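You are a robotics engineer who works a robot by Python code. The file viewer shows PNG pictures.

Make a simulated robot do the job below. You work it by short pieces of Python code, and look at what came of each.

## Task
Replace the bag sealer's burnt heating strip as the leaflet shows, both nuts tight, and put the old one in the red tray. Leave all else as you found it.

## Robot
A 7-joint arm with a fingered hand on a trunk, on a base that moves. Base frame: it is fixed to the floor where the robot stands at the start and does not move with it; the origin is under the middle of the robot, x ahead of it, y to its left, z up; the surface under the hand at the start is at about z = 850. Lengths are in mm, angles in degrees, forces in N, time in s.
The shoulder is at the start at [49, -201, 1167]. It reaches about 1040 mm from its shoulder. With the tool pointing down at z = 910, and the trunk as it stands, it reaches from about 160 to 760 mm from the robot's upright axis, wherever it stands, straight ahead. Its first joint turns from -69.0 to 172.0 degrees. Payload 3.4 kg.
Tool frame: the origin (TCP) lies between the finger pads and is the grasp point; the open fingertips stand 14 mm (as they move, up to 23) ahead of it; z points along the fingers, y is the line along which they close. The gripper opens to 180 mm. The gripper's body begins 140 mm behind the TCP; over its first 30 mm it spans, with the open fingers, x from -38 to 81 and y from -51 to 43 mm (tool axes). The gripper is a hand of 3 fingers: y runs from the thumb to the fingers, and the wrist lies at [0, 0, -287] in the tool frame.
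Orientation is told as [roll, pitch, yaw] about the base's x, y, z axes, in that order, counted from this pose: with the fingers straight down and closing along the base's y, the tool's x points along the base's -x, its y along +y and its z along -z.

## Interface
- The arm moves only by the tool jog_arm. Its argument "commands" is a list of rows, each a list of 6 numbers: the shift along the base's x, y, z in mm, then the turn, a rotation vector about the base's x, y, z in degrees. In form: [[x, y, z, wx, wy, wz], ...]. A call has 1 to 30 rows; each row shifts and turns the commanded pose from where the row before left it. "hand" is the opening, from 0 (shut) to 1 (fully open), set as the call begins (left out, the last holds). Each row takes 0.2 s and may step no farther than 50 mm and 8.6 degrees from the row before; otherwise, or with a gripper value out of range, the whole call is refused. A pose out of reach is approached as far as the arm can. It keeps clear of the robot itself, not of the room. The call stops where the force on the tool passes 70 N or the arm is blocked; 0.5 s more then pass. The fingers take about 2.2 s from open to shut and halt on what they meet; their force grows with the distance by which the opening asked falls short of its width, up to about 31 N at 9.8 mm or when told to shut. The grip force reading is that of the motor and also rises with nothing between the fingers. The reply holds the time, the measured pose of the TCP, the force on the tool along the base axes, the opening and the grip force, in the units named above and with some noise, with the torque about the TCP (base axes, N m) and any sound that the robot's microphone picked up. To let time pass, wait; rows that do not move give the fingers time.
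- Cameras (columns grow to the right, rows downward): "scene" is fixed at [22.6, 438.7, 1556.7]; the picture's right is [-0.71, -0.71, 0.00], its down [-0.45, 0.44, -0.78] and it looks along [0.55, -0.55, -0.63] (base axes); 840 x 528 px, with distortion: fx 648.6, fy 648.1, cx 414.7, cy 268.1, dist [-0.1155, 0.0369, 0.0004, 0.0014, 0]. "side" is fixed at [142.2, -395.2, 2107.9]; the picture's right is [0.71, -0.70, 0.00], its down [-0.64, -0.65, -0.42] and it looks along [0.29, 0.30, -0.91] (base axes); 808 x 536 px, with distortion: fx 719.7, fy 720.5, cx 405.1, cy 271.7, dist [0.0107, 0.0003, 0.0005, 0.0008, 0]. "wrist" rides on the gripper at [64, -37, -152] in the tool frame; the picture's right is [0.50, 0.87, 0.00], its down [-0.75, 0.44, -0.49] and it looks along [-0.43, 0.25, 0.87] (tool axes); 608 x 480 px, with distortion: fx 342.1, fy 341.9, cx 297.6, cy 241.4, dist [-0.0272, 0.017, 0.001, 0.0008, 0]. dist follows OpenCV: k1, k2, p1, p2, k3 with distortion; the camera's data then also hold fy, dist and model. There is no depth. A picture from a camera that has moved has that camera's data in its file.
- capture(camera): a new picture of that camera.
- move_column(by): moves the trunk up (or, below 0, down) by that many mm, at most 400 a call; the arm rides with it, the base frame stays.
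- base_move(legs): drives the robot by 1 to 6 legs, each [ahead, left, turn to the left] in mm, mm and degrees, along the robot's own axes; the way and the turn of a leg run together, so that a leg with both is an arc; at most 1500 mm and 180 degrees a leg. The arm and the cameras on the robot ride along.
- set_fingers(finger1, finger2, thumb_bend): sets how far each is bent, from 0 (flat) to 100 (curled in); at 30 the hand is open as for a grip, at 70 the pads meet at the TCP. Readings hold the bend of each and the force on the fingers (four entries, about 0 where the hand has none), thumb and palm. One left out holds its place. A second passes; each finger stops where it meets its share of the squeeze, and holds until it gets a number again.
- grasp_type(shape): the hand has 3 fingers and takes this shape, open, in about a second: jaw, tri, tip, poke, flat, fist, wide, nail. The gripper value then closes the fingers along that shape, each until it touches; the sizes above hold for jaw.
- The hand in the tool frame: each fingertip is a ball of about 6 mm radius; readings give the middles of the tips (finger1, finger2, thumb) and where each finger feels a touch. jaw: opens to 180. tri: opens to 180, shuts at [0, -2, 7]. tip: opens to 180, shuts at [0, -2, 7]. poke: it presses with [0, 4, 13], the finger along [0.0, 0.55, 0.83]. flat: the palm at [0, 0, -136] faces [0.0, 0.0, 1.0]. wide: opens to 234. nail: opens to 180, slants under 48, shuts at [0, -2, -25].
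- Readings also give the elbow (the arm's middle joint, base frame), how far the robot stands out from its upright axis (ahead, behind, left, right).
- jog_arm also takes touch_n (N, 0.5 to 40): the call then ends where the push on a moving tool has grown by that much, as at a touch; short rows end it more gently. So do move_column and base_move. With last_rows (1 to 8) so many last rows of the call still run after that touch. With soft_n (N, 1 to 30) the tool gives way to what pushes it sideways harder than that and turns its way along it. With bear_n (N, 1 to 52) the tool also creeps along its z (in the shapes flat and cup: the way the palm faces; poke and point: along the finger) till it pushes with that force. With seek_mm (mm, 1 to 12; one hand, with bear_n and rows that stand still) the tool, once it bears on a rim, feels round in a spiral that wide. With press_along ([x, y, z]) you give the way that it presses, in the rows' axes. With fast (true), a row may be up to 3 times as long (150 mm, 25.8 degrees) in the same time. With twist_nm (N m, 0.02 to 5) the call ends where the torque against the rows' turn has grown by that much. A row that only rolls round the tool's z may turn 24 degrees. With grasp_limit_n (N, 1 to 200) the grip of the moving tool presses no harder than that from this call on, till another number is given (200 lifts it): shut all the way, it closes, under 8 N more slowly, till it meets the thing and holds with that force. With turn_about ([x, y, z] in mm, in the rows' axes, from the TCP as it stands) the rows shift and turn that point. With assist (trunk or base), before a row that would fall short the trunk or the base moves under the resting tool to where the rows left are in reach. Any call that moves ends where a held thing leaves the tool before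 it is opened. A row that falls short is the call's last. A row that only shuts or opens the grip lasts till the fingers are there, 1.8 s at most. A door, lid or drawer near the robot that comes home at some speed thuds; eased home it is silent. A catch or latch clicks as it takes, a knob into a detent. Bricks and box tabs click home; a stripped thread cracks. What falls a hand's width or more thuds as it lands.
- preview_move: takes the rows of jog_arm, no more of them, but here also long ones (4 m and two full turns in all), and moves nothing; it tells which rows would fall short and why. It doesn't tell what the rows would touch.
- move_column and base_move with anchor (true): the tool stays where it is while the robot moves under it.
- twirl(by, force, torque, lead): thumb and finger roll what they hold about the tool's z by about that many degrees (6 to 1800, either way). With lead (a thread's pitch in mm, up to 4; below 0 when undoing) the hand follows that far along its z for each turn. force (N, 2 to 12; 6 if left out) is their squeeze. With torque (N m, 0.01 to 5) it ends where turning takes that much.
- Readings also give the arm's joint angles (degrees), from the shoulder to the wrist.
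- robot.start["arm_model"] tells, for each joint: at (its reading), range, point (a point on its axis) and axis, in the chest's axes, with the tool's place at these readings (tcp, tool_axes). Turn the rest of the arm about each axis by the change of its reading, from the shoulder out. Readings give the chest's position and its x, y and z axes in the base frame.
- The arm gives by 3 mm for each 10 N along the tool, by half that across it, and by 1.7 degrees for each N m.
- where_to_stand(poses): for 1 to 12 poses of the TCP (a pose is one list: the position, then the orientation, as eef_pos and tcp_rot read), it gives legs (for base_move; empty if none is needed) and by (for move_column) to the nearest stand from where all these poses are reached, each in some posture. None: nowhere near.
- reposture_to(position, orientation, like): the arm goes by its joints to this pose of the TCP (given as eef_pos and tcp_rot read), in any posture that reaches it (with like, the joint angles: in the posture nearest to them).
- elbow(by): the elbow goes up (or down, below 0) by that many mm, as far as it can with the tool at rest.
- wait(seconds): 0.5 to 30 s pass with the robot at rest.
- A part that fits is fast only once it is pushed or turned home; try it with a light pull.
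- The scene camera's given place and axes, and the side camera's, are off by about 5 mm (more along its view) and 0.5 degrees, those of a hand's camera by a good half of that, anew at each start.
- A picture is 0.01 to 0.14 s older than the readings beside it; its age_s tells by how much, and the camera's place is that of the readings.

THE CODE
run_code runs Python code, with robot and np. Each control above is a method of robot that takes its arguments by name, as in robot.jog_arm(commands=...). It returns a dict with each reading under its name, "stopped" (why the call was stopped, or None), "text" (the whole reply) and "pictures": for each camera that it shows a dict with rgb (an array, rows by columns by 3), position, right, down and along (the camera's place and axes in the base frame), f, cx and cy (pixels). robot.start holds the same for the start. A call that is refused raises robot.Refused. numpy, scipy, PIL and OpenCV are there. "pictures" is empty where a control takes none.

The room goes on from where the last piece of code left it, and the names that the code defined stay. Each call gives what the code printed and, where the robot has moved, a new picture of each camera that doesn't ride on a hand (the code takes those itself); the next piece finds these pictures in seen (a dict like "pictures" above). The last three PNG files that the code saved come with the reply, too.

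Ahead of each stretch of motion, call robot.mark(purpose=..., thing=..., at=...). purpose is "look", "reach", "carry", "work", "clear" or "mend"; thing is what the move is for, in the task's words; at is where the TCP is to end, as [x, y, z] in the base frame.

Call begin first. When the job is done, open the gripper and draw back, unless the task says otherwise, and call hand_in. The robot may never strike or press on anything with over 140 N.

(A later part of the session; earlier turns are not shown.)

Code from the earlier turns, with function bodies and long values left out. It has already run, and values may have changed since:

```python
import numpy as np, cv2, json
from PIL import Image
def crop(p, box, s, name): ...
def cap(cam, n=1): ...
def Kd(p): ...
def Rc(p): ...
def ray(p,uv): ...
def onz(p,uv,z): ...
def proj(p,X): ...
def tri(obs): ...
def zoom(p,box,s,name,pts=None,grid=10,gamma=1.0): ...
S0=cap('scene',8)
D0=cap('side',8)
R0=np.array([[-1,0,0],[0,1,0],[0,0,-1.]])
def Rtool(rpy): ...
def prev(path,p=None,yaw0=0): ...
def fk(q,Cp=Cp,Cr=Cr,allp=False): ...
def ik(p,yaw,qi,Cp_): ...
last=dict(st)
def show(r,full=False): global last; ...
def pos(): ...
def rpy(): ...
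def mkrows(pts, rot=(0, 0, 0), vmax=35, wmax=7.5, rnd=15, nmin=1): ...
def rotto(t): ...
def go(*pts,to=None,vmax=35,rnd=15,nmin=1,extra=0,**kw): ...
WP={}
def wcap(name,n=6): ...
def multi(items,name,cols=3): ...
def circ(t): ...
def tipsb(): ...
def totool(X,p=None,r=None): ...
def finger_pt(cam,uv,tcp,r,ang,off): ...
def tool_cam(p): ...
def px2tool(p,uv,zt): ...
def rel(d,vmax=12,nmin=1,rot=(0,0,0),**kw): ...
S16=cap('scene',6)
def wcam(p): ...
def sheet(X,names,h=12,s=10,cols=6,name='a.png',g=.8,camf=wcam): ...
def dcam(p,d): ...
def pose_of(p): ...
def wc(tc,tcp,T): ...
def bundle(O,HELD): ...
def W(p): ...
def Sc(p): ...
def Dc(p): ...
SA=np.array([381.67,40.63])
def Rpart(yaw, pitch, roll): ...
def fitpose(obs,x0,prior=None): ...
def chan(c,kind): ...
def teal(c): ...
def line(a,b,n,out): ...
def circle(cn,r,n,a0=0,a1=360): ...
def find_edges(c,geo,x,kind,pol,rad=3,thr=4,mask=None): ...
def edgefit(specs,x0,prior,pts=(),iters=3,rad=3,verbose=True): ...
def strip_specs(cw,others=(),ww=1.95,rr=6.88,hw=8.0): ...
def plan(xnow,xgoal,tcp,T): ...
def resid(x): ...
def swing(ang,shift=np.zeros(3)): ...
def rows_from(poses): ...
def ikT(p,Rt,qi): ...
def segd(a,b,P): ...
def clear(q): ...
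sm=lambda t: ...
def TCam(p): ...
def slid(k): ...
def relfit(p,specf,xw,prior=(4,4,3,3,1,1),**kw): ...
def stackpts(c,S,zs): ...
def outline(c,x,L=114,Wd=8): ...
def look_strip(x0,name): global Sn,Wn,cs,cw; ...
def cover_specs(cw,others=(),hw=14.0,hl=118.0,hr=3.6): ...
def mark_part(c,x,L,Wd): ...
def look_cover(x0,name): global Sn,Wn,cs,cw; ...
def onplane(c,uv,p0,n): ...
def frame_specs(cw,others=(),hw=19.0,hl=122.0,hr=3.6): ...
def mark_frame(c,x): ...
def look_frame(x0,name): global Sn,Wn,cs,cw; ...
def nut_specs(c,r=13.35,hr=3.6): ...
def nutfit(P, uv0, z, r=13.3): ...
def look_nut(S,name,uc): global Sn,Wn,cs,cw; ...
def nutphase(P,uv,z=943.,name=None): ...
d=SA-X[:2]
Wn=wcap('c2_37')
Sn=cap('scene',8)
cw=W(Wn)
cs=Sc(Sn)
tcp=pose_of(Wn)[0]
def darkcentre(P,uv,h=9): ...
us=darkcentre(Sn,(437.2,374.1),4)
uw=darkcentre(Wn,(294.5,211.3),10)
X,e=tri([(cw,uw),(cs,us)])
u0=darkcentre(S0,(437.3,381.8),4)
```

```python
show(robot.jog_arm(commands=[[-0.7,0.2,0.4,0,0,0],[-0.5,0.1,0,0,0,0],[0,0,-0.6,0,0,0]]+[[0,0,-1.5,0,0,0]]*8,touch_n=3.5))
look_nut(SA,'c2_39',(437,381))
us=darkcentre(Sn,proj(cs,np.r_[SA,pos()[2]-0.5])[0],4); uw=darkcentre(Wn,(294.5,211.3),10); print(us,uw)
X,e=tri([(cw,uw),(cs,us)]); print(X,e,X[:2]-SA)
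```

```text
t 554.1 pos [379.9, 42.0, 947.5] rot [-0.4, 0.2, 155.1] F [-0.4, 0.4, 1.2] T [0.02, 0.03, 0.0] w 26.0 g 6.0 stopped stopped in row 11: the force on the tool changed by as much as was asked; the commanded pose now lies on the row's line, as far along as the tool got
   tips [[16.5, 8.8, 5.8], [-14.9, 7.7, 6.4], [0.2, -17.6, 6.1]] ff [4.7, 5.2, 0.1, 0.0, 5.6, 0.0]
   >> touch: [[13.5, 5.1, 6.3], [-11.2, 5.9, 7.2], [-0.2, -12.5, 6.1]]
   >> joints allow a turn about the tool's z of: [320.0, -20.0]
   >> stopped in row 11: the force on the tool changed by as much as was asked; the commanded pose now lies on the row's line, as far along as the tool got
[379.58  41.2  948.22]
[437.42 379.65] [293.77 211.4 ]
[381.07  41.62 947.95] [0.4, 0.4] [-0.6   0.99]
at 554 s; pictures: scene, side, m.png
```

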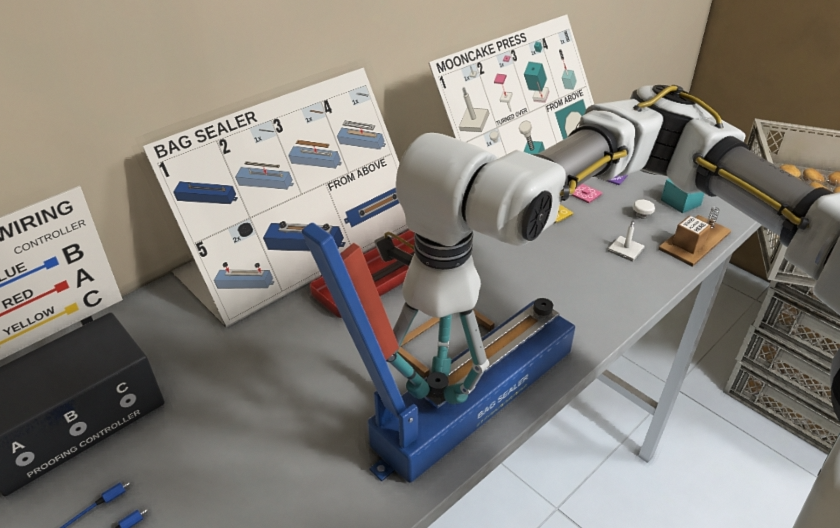

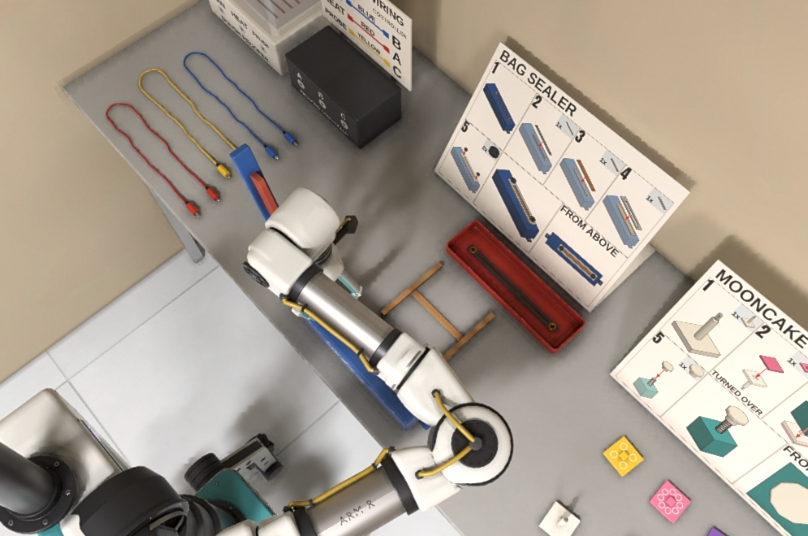

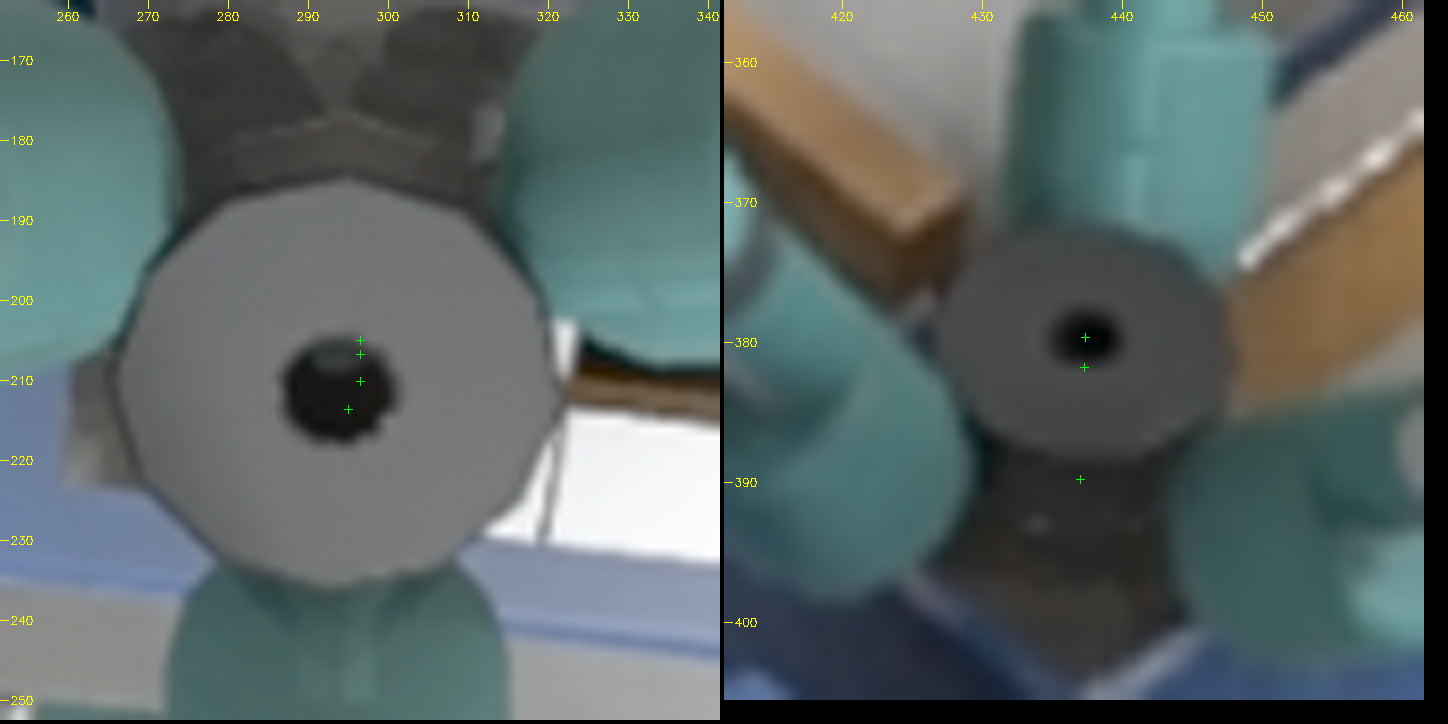

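```python
e=nutfit(Wn,uw,-0.7); eb=pose_of(Wn)[1]@R0.T@e; print(eb)
robot.mark(purpose='work',thing='left nut',at=[381.7,40.6,944])
PROF=np.array([8,18,24,24,24,24,24,24,20,12,8.])*0.998
def turnrows(sign,first=(0,0,0),mid=0.0,total=None):
    w=PROF if total is None else PROF*total/PROF.sum()
    rows=[[0,0,0,0,0,float(sign*a)] for a in w]
    rows[0][:3]=[float(v) for v in first]; rows[-1][2]=float(mid)
    return rows
r=show(robot.jog_arm(commands=turnrows(-1,(eb[0],eb[1],-0.4),-0.3),twist_nm=0.12))
print(last['joint angles'])
look_nut(SA,'c2_40',(437,381))
```

```text
[ 1.55  0.74 -0.69]
t 556.8 pos [382.4, 41.6, 945.7] rot [-0.1, 0.2, -54.8] F [2.0, -2.6, 1.6] T [-0.02, -0.02, 0.0] w 26.6 g 6.3 stopped None
   tips [[16.5, 8.8, 5.8], [-14.9, 7.7, 6.4], [0.0, -17.0, 6.0]] ff [4.6, 6.2, 0.1, 0.0, 5.8, 0.1]
   >> touch: [[11.3, 6.4, 6.5], [-11.7, 5.6, 6.9], [-0.5, -13.2, 6.6]]
   >> joints allow a turn about the tool's z of: [110.0, -230.0]
[103.3, 22.5, -87.0, 118.8, 99.2, -91.9, 61.4]
[383.12  40.58 946.29]
at 557 s; pictures: scene, side, m.png
```

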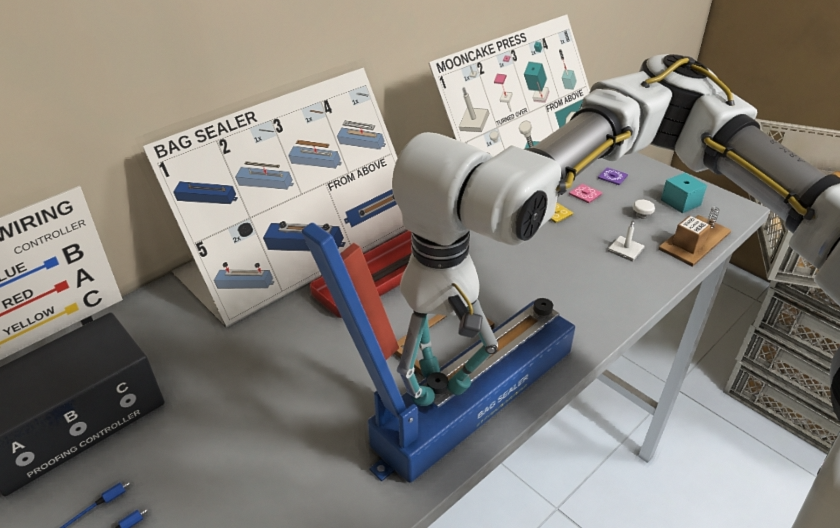

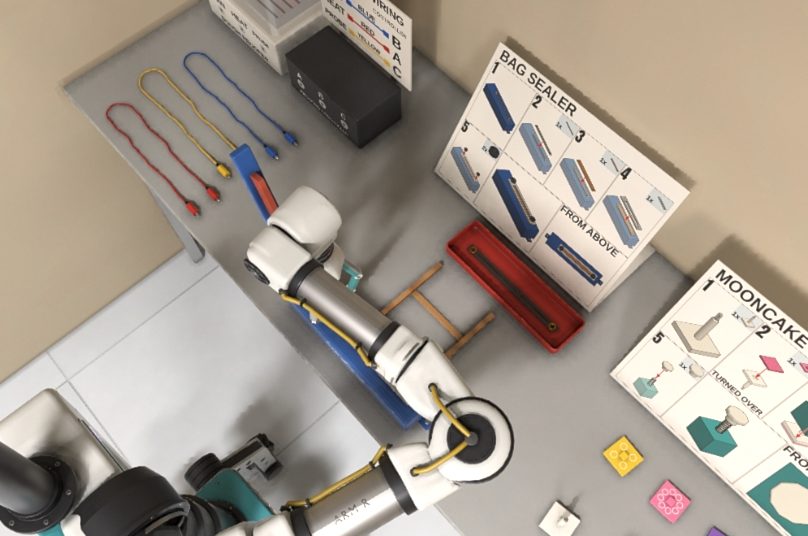

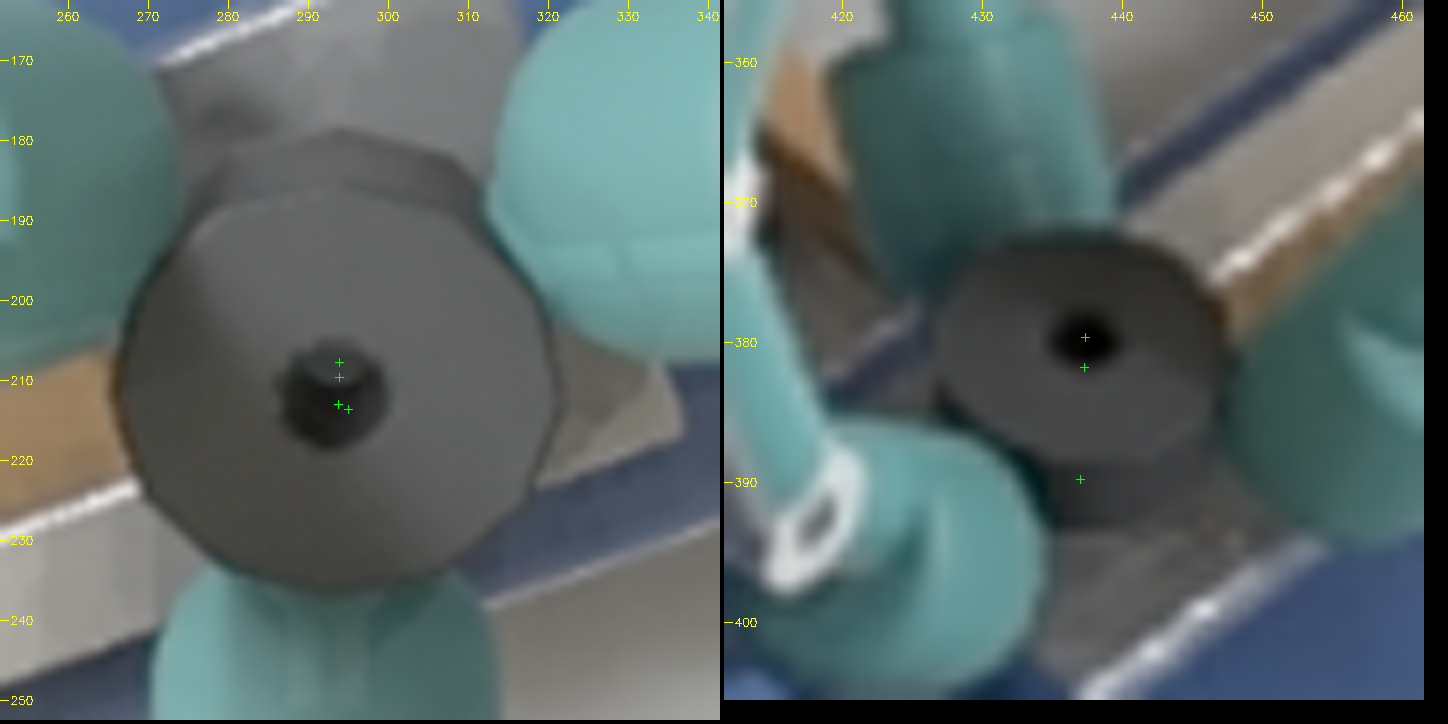

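```python
def cycle(shift=(0,0,0),tw=0.12):
    r=robot.jog_arm(commands=[[0]*6]+turnrows(+1,shift),hand=0.19); show(r)
    if r['stopped']: return r
    r=robot.jog_arm(commands=[[0]*6]+turnrows(-1,(0,0,-0.3),-0.28),hand=0,grasp_limit_n=7,twist_nm=tw); show(r)
    return r
r=cycle((-0.7,0,1.5))
if not r['stopped']: r=cycle()
print(last['joint angles'])
look_nut(SA,'c2_41',(437,381))
```

```text
t 560.7 pos [379.8, 42.1, 947.7] rot [-0.2, -0.1, 155.1] F [0.1, -0.3, 0.1] T [0.02, -0.01, -0.03] w 34.8 g 0.0 stopped None
   tips [[19.2, 10.9, 7.4], [-20.3, 11.9, 6.9], [0.0, -24.2, 7.4]] ff [0.1, 0.0, 0.0, 0.0, 0.1, 0.0]
   >> joints allow a turn about the tool's z of: [320.0, -20.0]
t 564.0 pos [381.3, 41.4, 946.6] rot [-0.4, 0.0, -54.6] F [0.4, -2.8, 0.5] T [0.02, 0.0, 0.01] w 24.2 g 7.3 stopped None
   tips [[16.5, 9.3, 6.9], [-14.1, 8.4, 7.0], [0.0, -16.6, 7.0]] ff [5.8, 5.8, 0.0, 0.0, 7.7, 0.0]
   >> touch: [[11.7, 6.7, 6.7], [-11.5, 7.6, 6.3], [0.7, -12.3, 7.0]]
   >> joints allow a turn about the tool's z of: [110.0, -230.0]
t 567.8 pos [380.9, 41.5, 947.9] rot [-0.1, -0.2, 154.9] F [-0.2, 0.0, -0.7] T [0.0, 0.03, 0.01] w 33.3 g 0.0 stopped None
   tips [[19.9, 12.2, 7.1], [-20.9, 11.7, 6.7], [0.4, -23.8, 7.7]] ff [0.1, 0.0, 0.0, 0.0, 0.1, 0.0]
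   >> joints allow a turn about the tool's z of: [320.0, -20.0]
t 571.3 pos [381.8, 42.1, 947.1] rot [-0.3, 0.1, -54.5] F [1.6, -1.7, 0.1] T [-0.01, -0.01, 0.06] w 21.8 g 7.2 stopped None
   tips [[15.2, 10.4, 6.2], [-15.3, 8.0, 6.8], [-0.2, -16.9, 7.3]] ff [5.7, 6.8, 0.0, 0.0, 7.3, 0.0]
   >> touch: [[12.4, 6.8, 7.3], [-12.2, 6.3, 7.2], [-0.3, -13.0, 6.9]]
   >> joints allow a turn about the tool's z of: [110.0, -230.0]
[102.8, 22.4, -86.5, 118.7, 99.1, -92.6, 61.2]
[382.64  41.1  946.99]
at 571 s; pictures: scene, side, m.png
```

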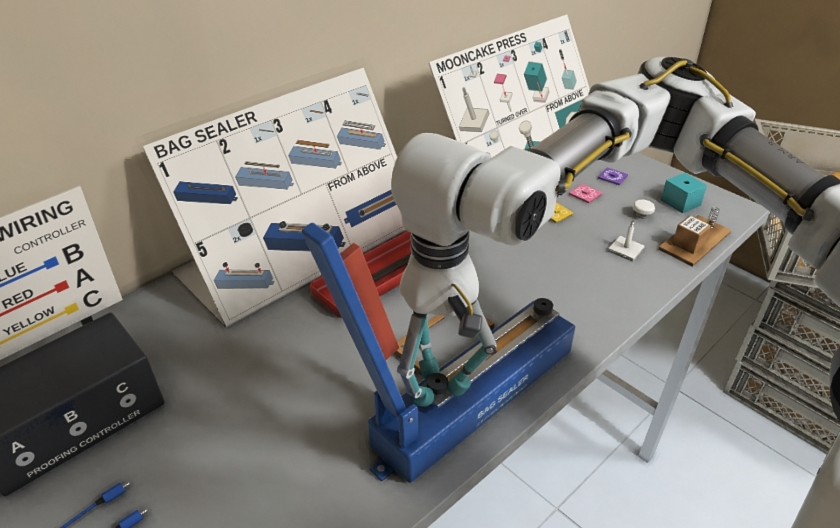

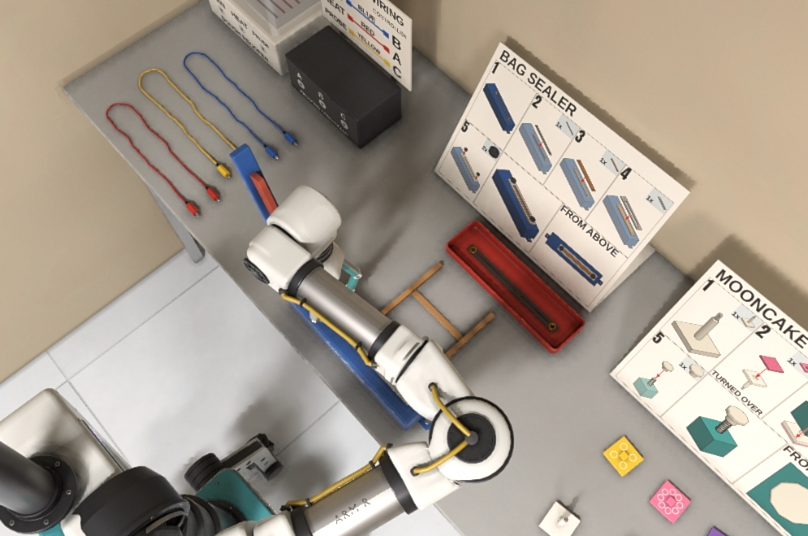

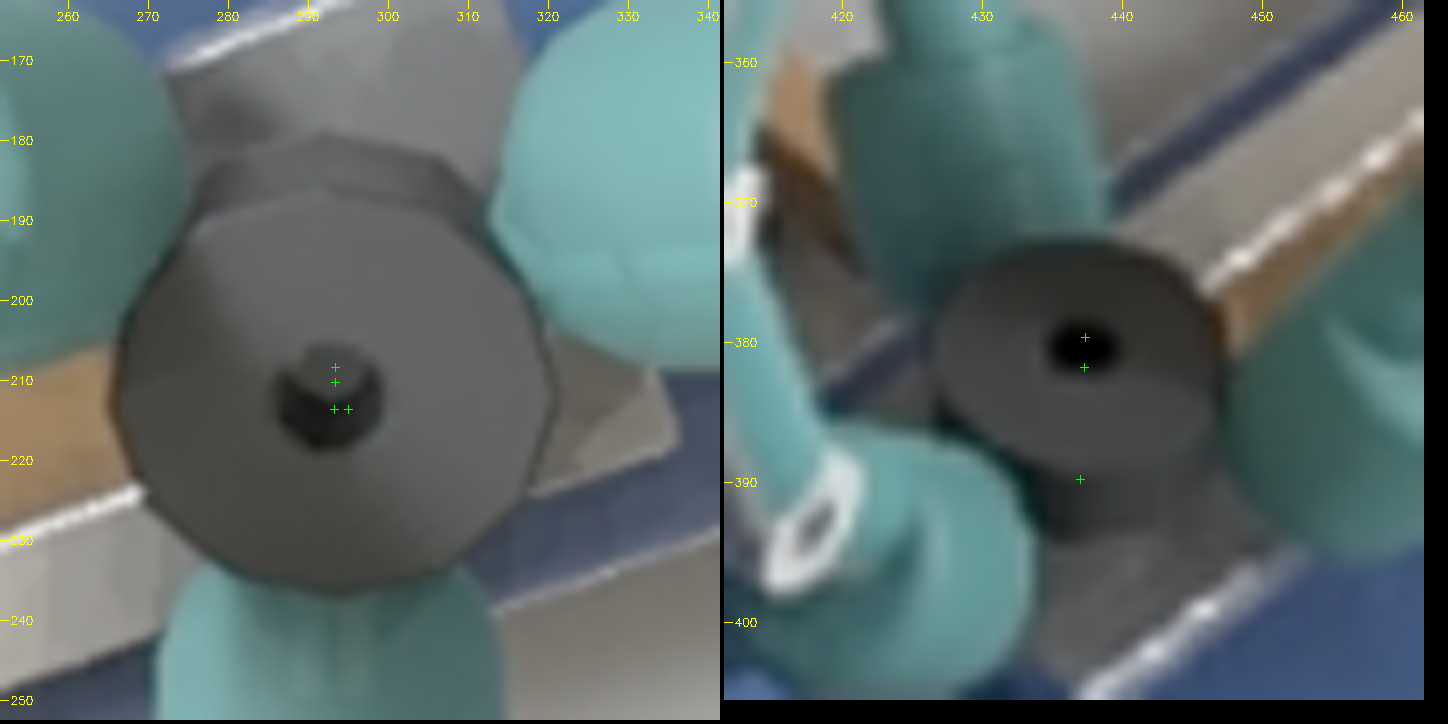

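```python
for i in range(5):
    r=cycle((-0.2,-1.0,0) if i==0 else (0,0,0))
    if r['stopped']: break
print(i,last['joint angles'])
look_nut(SA,'c2_42',(437,381))
```

```text
t 575.1 pos [380.2, 40.8, 945.2] rot [-0.4, 0.0, 155.0] F [0.5, 0.1, -0.4] T [0.04, 0.02, 0.0] w 32.1 g 0.0 stopped None
   tips [[20.3, 11.9, 7.2], [-19.7, 12.2, 8.3], [-0.7, -23.2, 8.0]] ff [0.0, 0.0, 0.0, 0.1, 0.0, 0.0]
   >> joints allow a turn about the tool's z of: [320.0, -20.0]
t 578.7 pos [381.8, 40.3, 945.4] rot [-0.2, 0.3, -54.5] F [1.1, -0.8, -0.4] T [0.02, -0.03, 0.05] w 21.4 g 4.8 stopped None
   tips [[14.6, 8.8, 6.4], [-14.7, 8.4, 7.8], [-0.4, -16.8, 7.8]] ff [5.6, 5.0, 0.0, 0.0, 6.1, 0.1]
   >> touch: [[11.4, 7.2, 7.3], [-11.2, 9.2, 6.9], [1.1, -12.7, 6.8]]
   >> joints allow a turn about the tool's z of: [110.0, -230.0]
t 582.4 pos [380.6, 41.2, 945.3] rot [-0.1, 0.1, 154.8] F [0.7, 0.3, 0.9] T [0.02, 0.01, 0.02] w 33.6 g 0.1 stopped None
   tips [[19.7, 11.4, 6.4], [-21.0, 11.9, 7.9], [0.0, -23.9, 7.2]] ff [0.1, 0.1, 0.0, 0.0, 0.0, 0.1]
   >> joints allow a turn about the tool's z of: [320.0, -20.0]
t 586.0 pos [381.0, 42.0, 945.2] rot [-0.1, 0.3, -54.5] F [0.8, -0.3, -0.3] T [-0.05, -0.02, 0.02] w 23.2 g 7.6 stopped None
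   tips [[14.6, 8.5, 7.4], [-16.3, 9.3, 7.5], [-0.3, -17.3, 6.4]] ff [6.3, 7.7, 0.1, 0.0, 5.9, 0.0]
   >> touch: [[10.7, 8.1, 7.6], [-11.5, 7.2, 8.0], [-1.2, -13.3, 6.8]]
   >> joints allow a turn about the tool's z of: [110.0, -230.0]
t 589.7 pos [379.5, 40.9, 945.0] rot [-0.2, 0.2, 155.0] F [-0.1, -0.5, -0.5] T [-0.01, 0.0, -0.02] w 34.0 g 0.0 stopped None
   tips [[20.2, 12.5, 7.0], [-19.4, 12.0, 8.1], [0.0, -22.5, 7.2]] ff [0.0, 0.0, 0.0, 0.0, 0.0, 0.0]
   >> joints allow a turn about the tool's z of: [320.0, -20.0]
t 593.3 pos [382.1, 41.3, 945.3] rot [-0.2, 0.0, -54.9] F [2.6, 0.7, 0.4] T [0.0, 0.0, 0.04] w 24.8 g 6.6 stopped None
   tips [[14.9, 8.9, 7.2], [-14.9, 9.0, 6.8], [-0.9, -17.0, 6.0]] ff [6.5, 6.6, 0.1, 0.1, 5.7, 0.1]
   >> touch: [[12.4, 5.8, 7.1], [-12.3, 5.9, 6.8], [0.2, -14.0, 5.6]]
   >> joints allow a turn about the tool's z of: [110.0, -230.0]
t 596.9 pos [381.8, 40.3, 945.0] rot [-0.2, -0.1, 155.0] F [-0.2, 0.0, 0.0] T [0.01, 0.05, 0.03] w 33.2 g 0.1 stopped None
   tips [[19.8, 11.1, 7.0], [-20.0, 11.9, 6.9], [-0.1, -22.5, 7.0]] ff [0.0, 0.0, 0.0, 0.1, 0.0, 0.1]
   >> joints allow a turn about the tool's z of: [320.0, -20.0]
t 600.4 pos [380.2, 40.9, 944.3] rot [-0.4, 0.2, -54.5] F [0.6, 0.2, -0.4] T [0.0, 0.01, 0.04] w 22.6 g 6.9 stopped None
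   tips [[15.1, 8.7, 6.9], [-15.5, 9.2, 7.8], [-0.3, -17.0, 6.6]] ff [7.8, 5.9, 0.1, 0.0, 6.9, 0.0]
   >> touch: [[11.6, 7.2, 6.6], [-11.6, 8.4, 6.8], [1.2, -12.9, 6.8]]
   >> joints allow a turn about the tool's z of: [110.0, -230.0]
t 604.2 pos [380.1, 41.3, 944.5] rot [-0.3, -0.2, 155.0] F [-0.5, -0.3, -0.3] T [-0.03, 0.02, -0.01] w 33.4 g 0.2 stopped None
   tips [[20.4, 12.2, 7.8], [-19.9, 11.7, 6.4], [0.1, -22.4, 6.8]] ff [0.1, 0.0, 0.1, 0.0, 0.0, 0.1]
   >> joints allow a turn about the tool's z of: [320.0, -20.0]
t 606.9 pos [380.6, 41.5, 944.0] rot [0.0, 0.2, 48.1] F [-0.3, 0.7, -0.7] T [0.01, -0.01, 0.15] w 19.6 g 7.0 stopped stopped in row 8: the torque grew by the amount asked; the commanded pose is now the measured one
   tips [[11.6, 8.5, 5.7], [-11.9, 9.1, 7.3], [-0.1, -16.2, 7.0]] ff [4.0, 8.2, 0.0, 0.0, 8.4, 0.0]
   >> touch: [[9.8, 7.8, 5.6], [-11.4, 7.5, 6.5], [0.3, -12.4, 6.5]]
   >> joints allow a turn about the tool's z of: [210.0, -130.0]
   >> stopped in row 8: the torque grew by the amount asked; the commanded pose is now the measured one
4 [97.4, 22.3, -81.8, 119.1, 95.9, -97.1, -40.8]
[380.82  41.39 943.71]
at 607 s; pictures: scene, side, m.png
```

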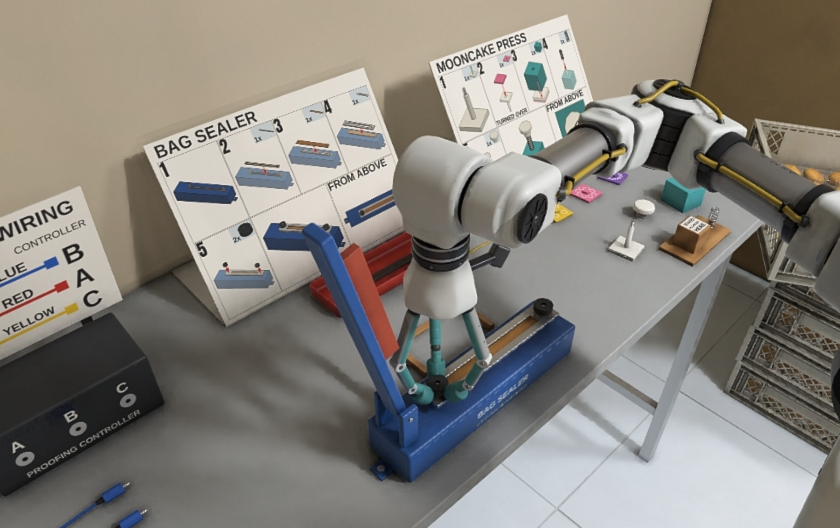

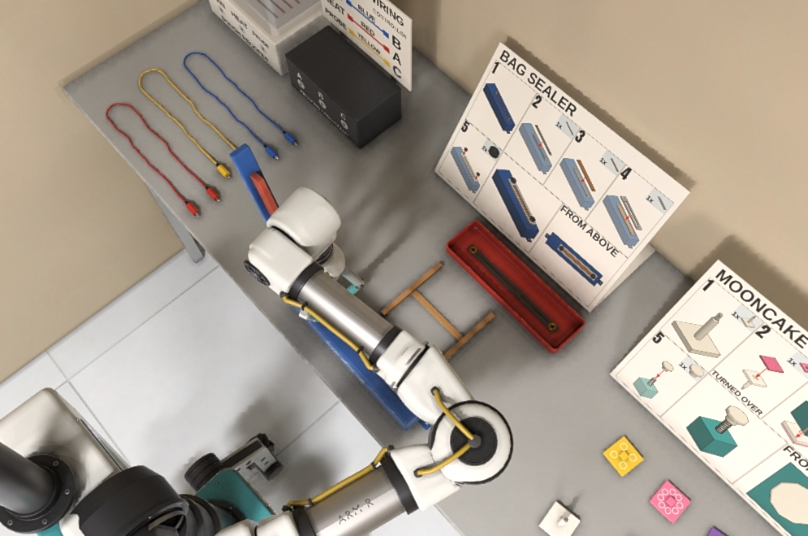

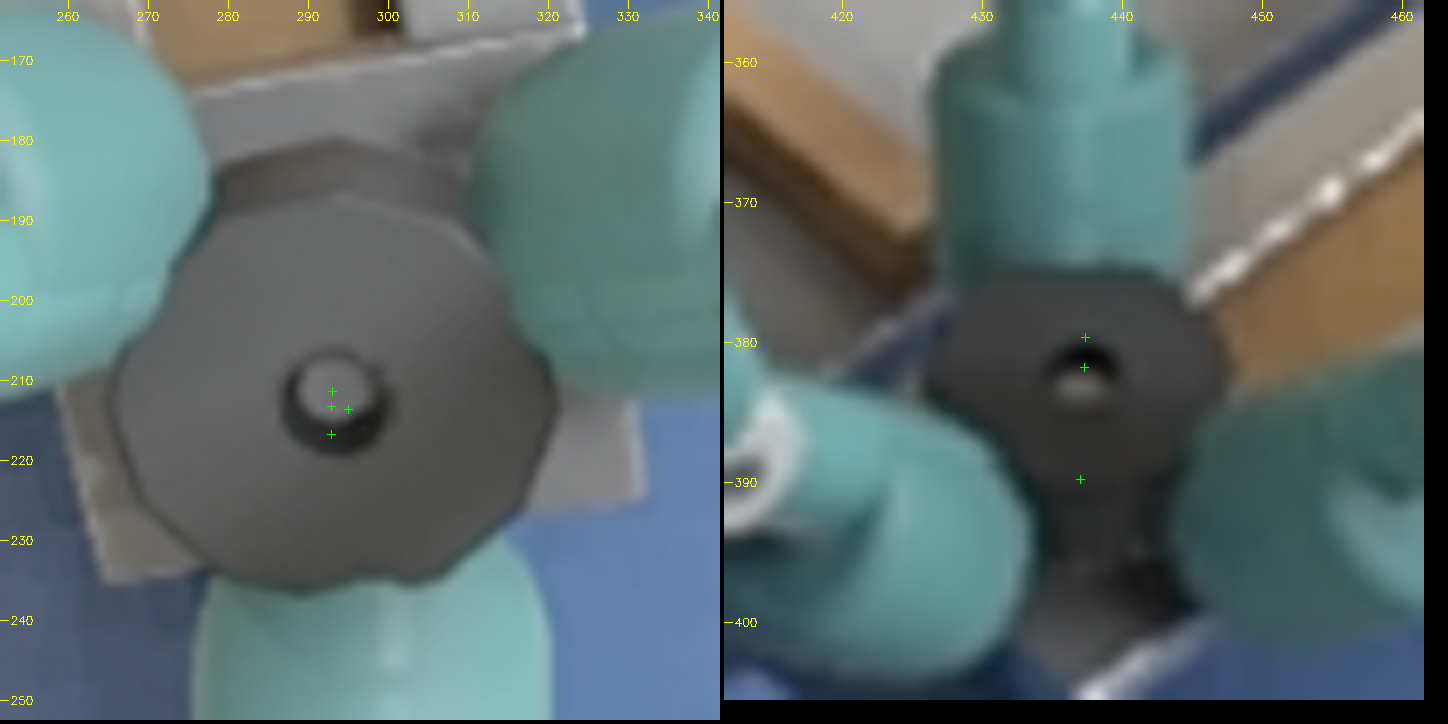

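```python
P0=WP['c2_42']
show(robot.jog_arm(commands=[[0]*6]*4,hand=0,grasp_limit_n=18))
t0=last['ft_torque'][2]
r=show(robot.jog_arm(commands=[[0,0,0,0,0,-1.5]]*26,twist_nm=float(np.clip(0.32-t0,0.12,0.3))))
P1=wcap('c2_43')
for P in (P0,P1): print(P['rpy']); nutphase(P,proj(W(P),np.r_[SA,943])[0])
multi([(P0,(297,208),45,8,None,.55),(P1,(297,208),45,8,None,.55)],'m.png',cols=2)
```

```text
t 607.8 pos [380.5, 41.7, 943.7] rot [0.1, 0.2, 48.3] F [0.1, 0.1, 0.6] T [0.02, -0.02, 0.13] w 20.2 g 17.8 stopped None
   tips [[10.7, 7.8, 5.8], [-11.5, 9.0, 7.6], [-0.3, -15.2, 5.5]] ff [13.8, 17.4, 0.0, 0.0, 20.6, 0.0]
   >> mean force: [0.16, 0.58, 0.01]
   >> touch: [[9.8, 6.5, 6.2], [-9.9, 8.2, 6.8], [-0.4, -13.0, 6.1]]
   >> joints allow a turn about the tool's z of: [210.0, -130.0]
t 612.9 pos [381.7, 42.2, 944.2] rot [0.0, 0.3, 32.0] F [-0.6, 1.1, 0.1] T [0.04, 0.03, 0.33] w 20.1 g 18.4 stopped stopped in row 13: the torque grew by the amount asked; the commanded pose is now the measured one
   tips [[11.8, 8.3, 5.9], [-10.4, 8.9, 6.2], [0.2, -16.2, 6.9]] ff [13.4, 20.4, 0.0, 0.0, 22.4, 0.1]
   >> touch: [[11.3, 7.0, 6.2], [-9.9, 8.2, 5.5], [0.5, -13.7, 7.1]]
   >> joints allow a turn about the tool's z of: [200.0, -140.0]
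   >> stopped in row 13: the torque grew by the amount asked; the commanded pose is now the measured one
[ 0.   0.2 48.1]
centre [381.65  40.78] apothem 13.45 flat normal at 1.1 n 68 res 0.109
[ 0.   0.3 32. ]
centre [382.15  40.92] apothem 13.73 flat normal at 19.7 n 64 res 0.095
at 613 s; pictures: scene, side, m.png
```

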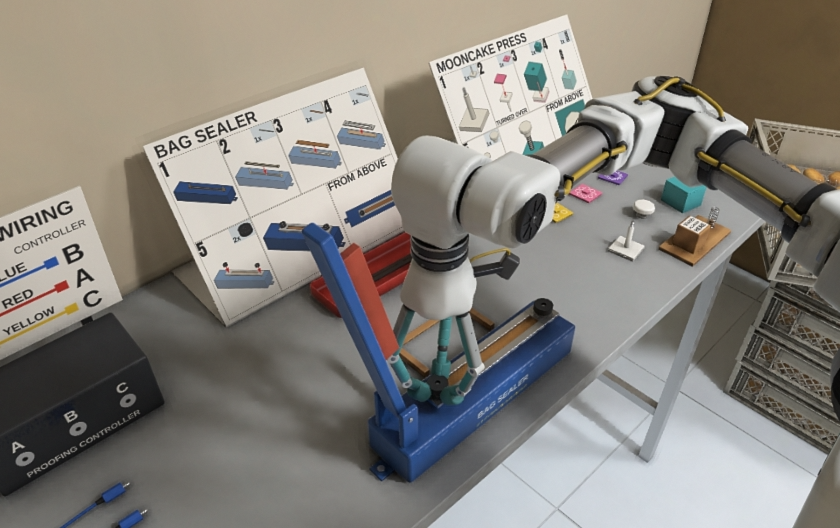

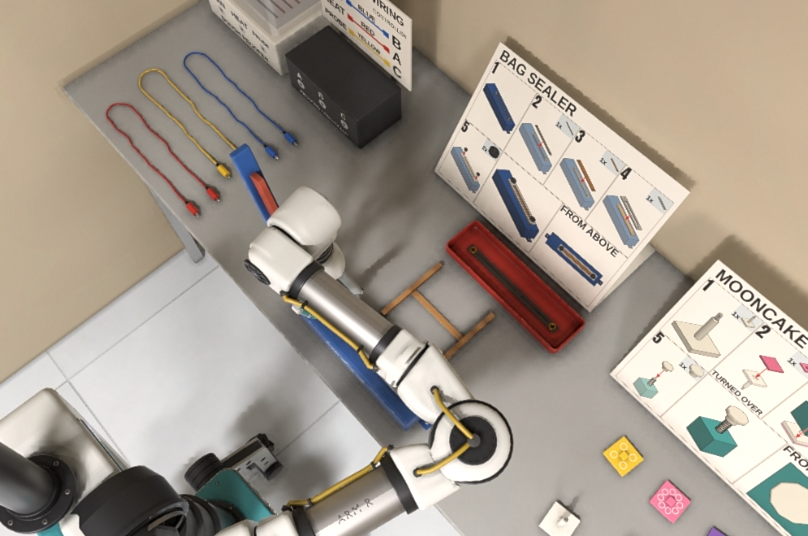

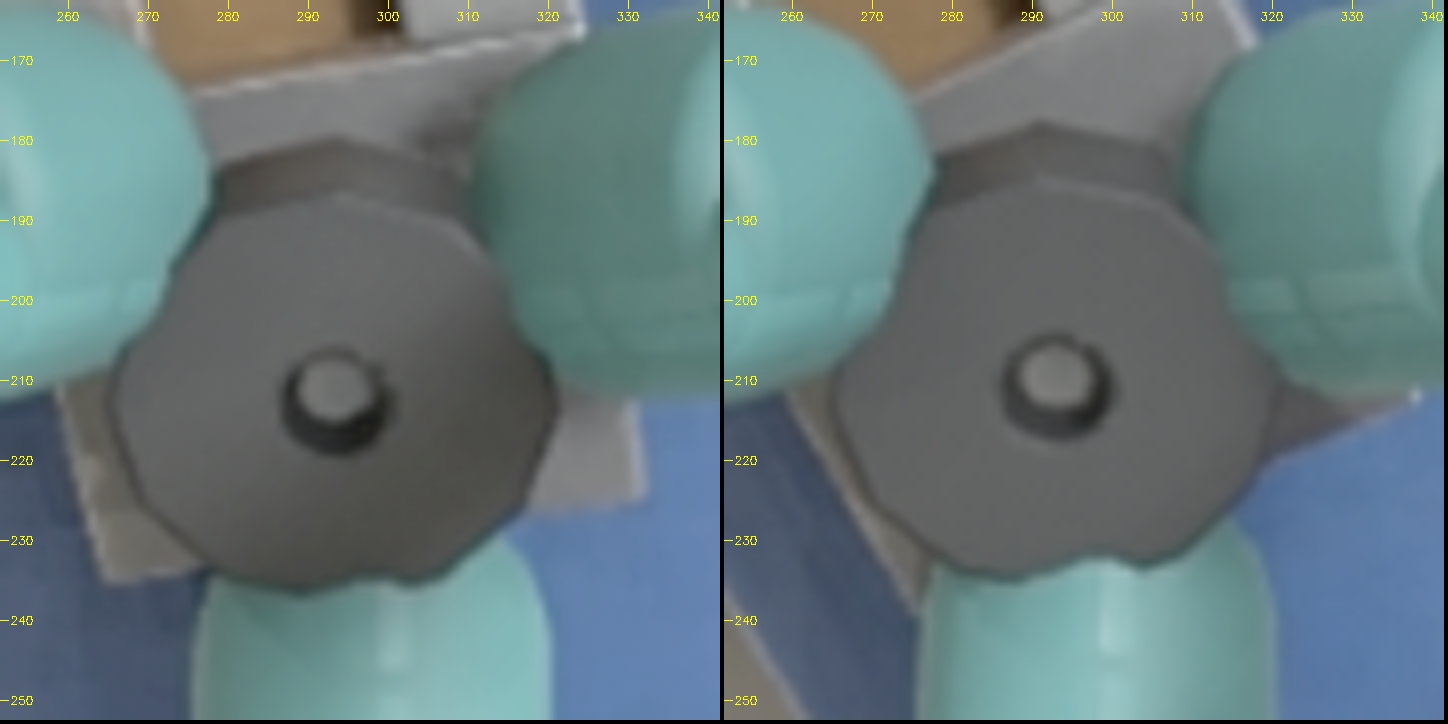

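```python
robot.mark(purpose='clear',thing='left nut',at=[430,-300,1090])
show(robot.jog_arm(commands=[[0]*6],hand=0.2))
Wn=wcap('c2_44')
p=pos()
go(p+[0,0,28],[392,-40,1005],vmax=30,rnd=18)
go([430,-300,1090],to=[0,0,32],vmax=40,hand=1.0,grasp_limit_n=200,extra=1)
SF=cap('scene',8); DF=cap('side',8); WF=wcap('final')
a=np.hstack([zoom(S0,(290,200,600,490),3,None,grid=0),zoom(SF,(290,200,600,490),3,None,grid=0)]); Image.fromarray(a).save('s.png')
a=np.hstack([zoom(D0,(220,130,600,440),2.5,None,grid=0),zoom(DF,(220,130,600,440),2.5,None,grid=0)]); Image.fromarray(a).save('d.png')
multi([(S0,(437,386),22,10,None,.7),(SF,(437,386),22,10,None,.7),(WP['w14'],(297,213),22,10,None,.55),(S0,(543,309),22,10,None,.7),(SF,(543,309),22,10,None,.7),(Wn,(294,212),22,10,None,.55)],'m.png',cols=3)
```

```text
t 614.1 pos [381.6, 42.0, 944.3] rot [0.1, 0.2, 31.6] F [-0.6, 0.6, 0.4] T [-0.03, 0.02, 0.02] w 37.6 g 0.1 stopped None
   tips [[20.5, 12.8, 6.4], [-21.5, 13.5, 6.7], [-0.1, -23.8, 6.9]] ff [0.0, 0.0, 0.0, 0.1, 0.1, 0.0]
   >> mean force: [-0.39, 0.6, 0.39]
   >> joints allow a turn about the tool's z of: [200.0, -140.0]
t 615.8 pos [391.9, -40.5, 1004.4] rot [0.2, 0.1, 31.6] F [-0.6, 0.8, -0.2] T [0.0, -0.01, -0.02] w 37.5 g 0.0 stopped None
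   tips [[20.5, 12.8, 6.4], [-21.5, 12.8, 6.6], [-0.1, -23.8, 6.9]] ff [0.0, 0.0, 0.1, 0.0, 0.0, 0.1]
   >> joints allow a turn about the tool's z of: [210.0, -140.0]
t 618.1 pos [429.6, -300.6, 1089.2] rot [0.2, -0.1, 31.7] F [-0.4, -0.7, 0.1] T [0.02, 0.01, 0.01] w 180.0 g 0.0 stopped None
   tips [[84.0, 47.6, 8.2], [-82.8, 48.2, 8.2], [0.7, -96.8, 6.4]] ff [0.1, 0.0, 0.0, 0.0, 0.0, 0.1]
   >> joints allow a turn about the tool's z of: [240.0, -100.0]
at 618 s; pictures: scene, side, s.png, d.png, m.png
```

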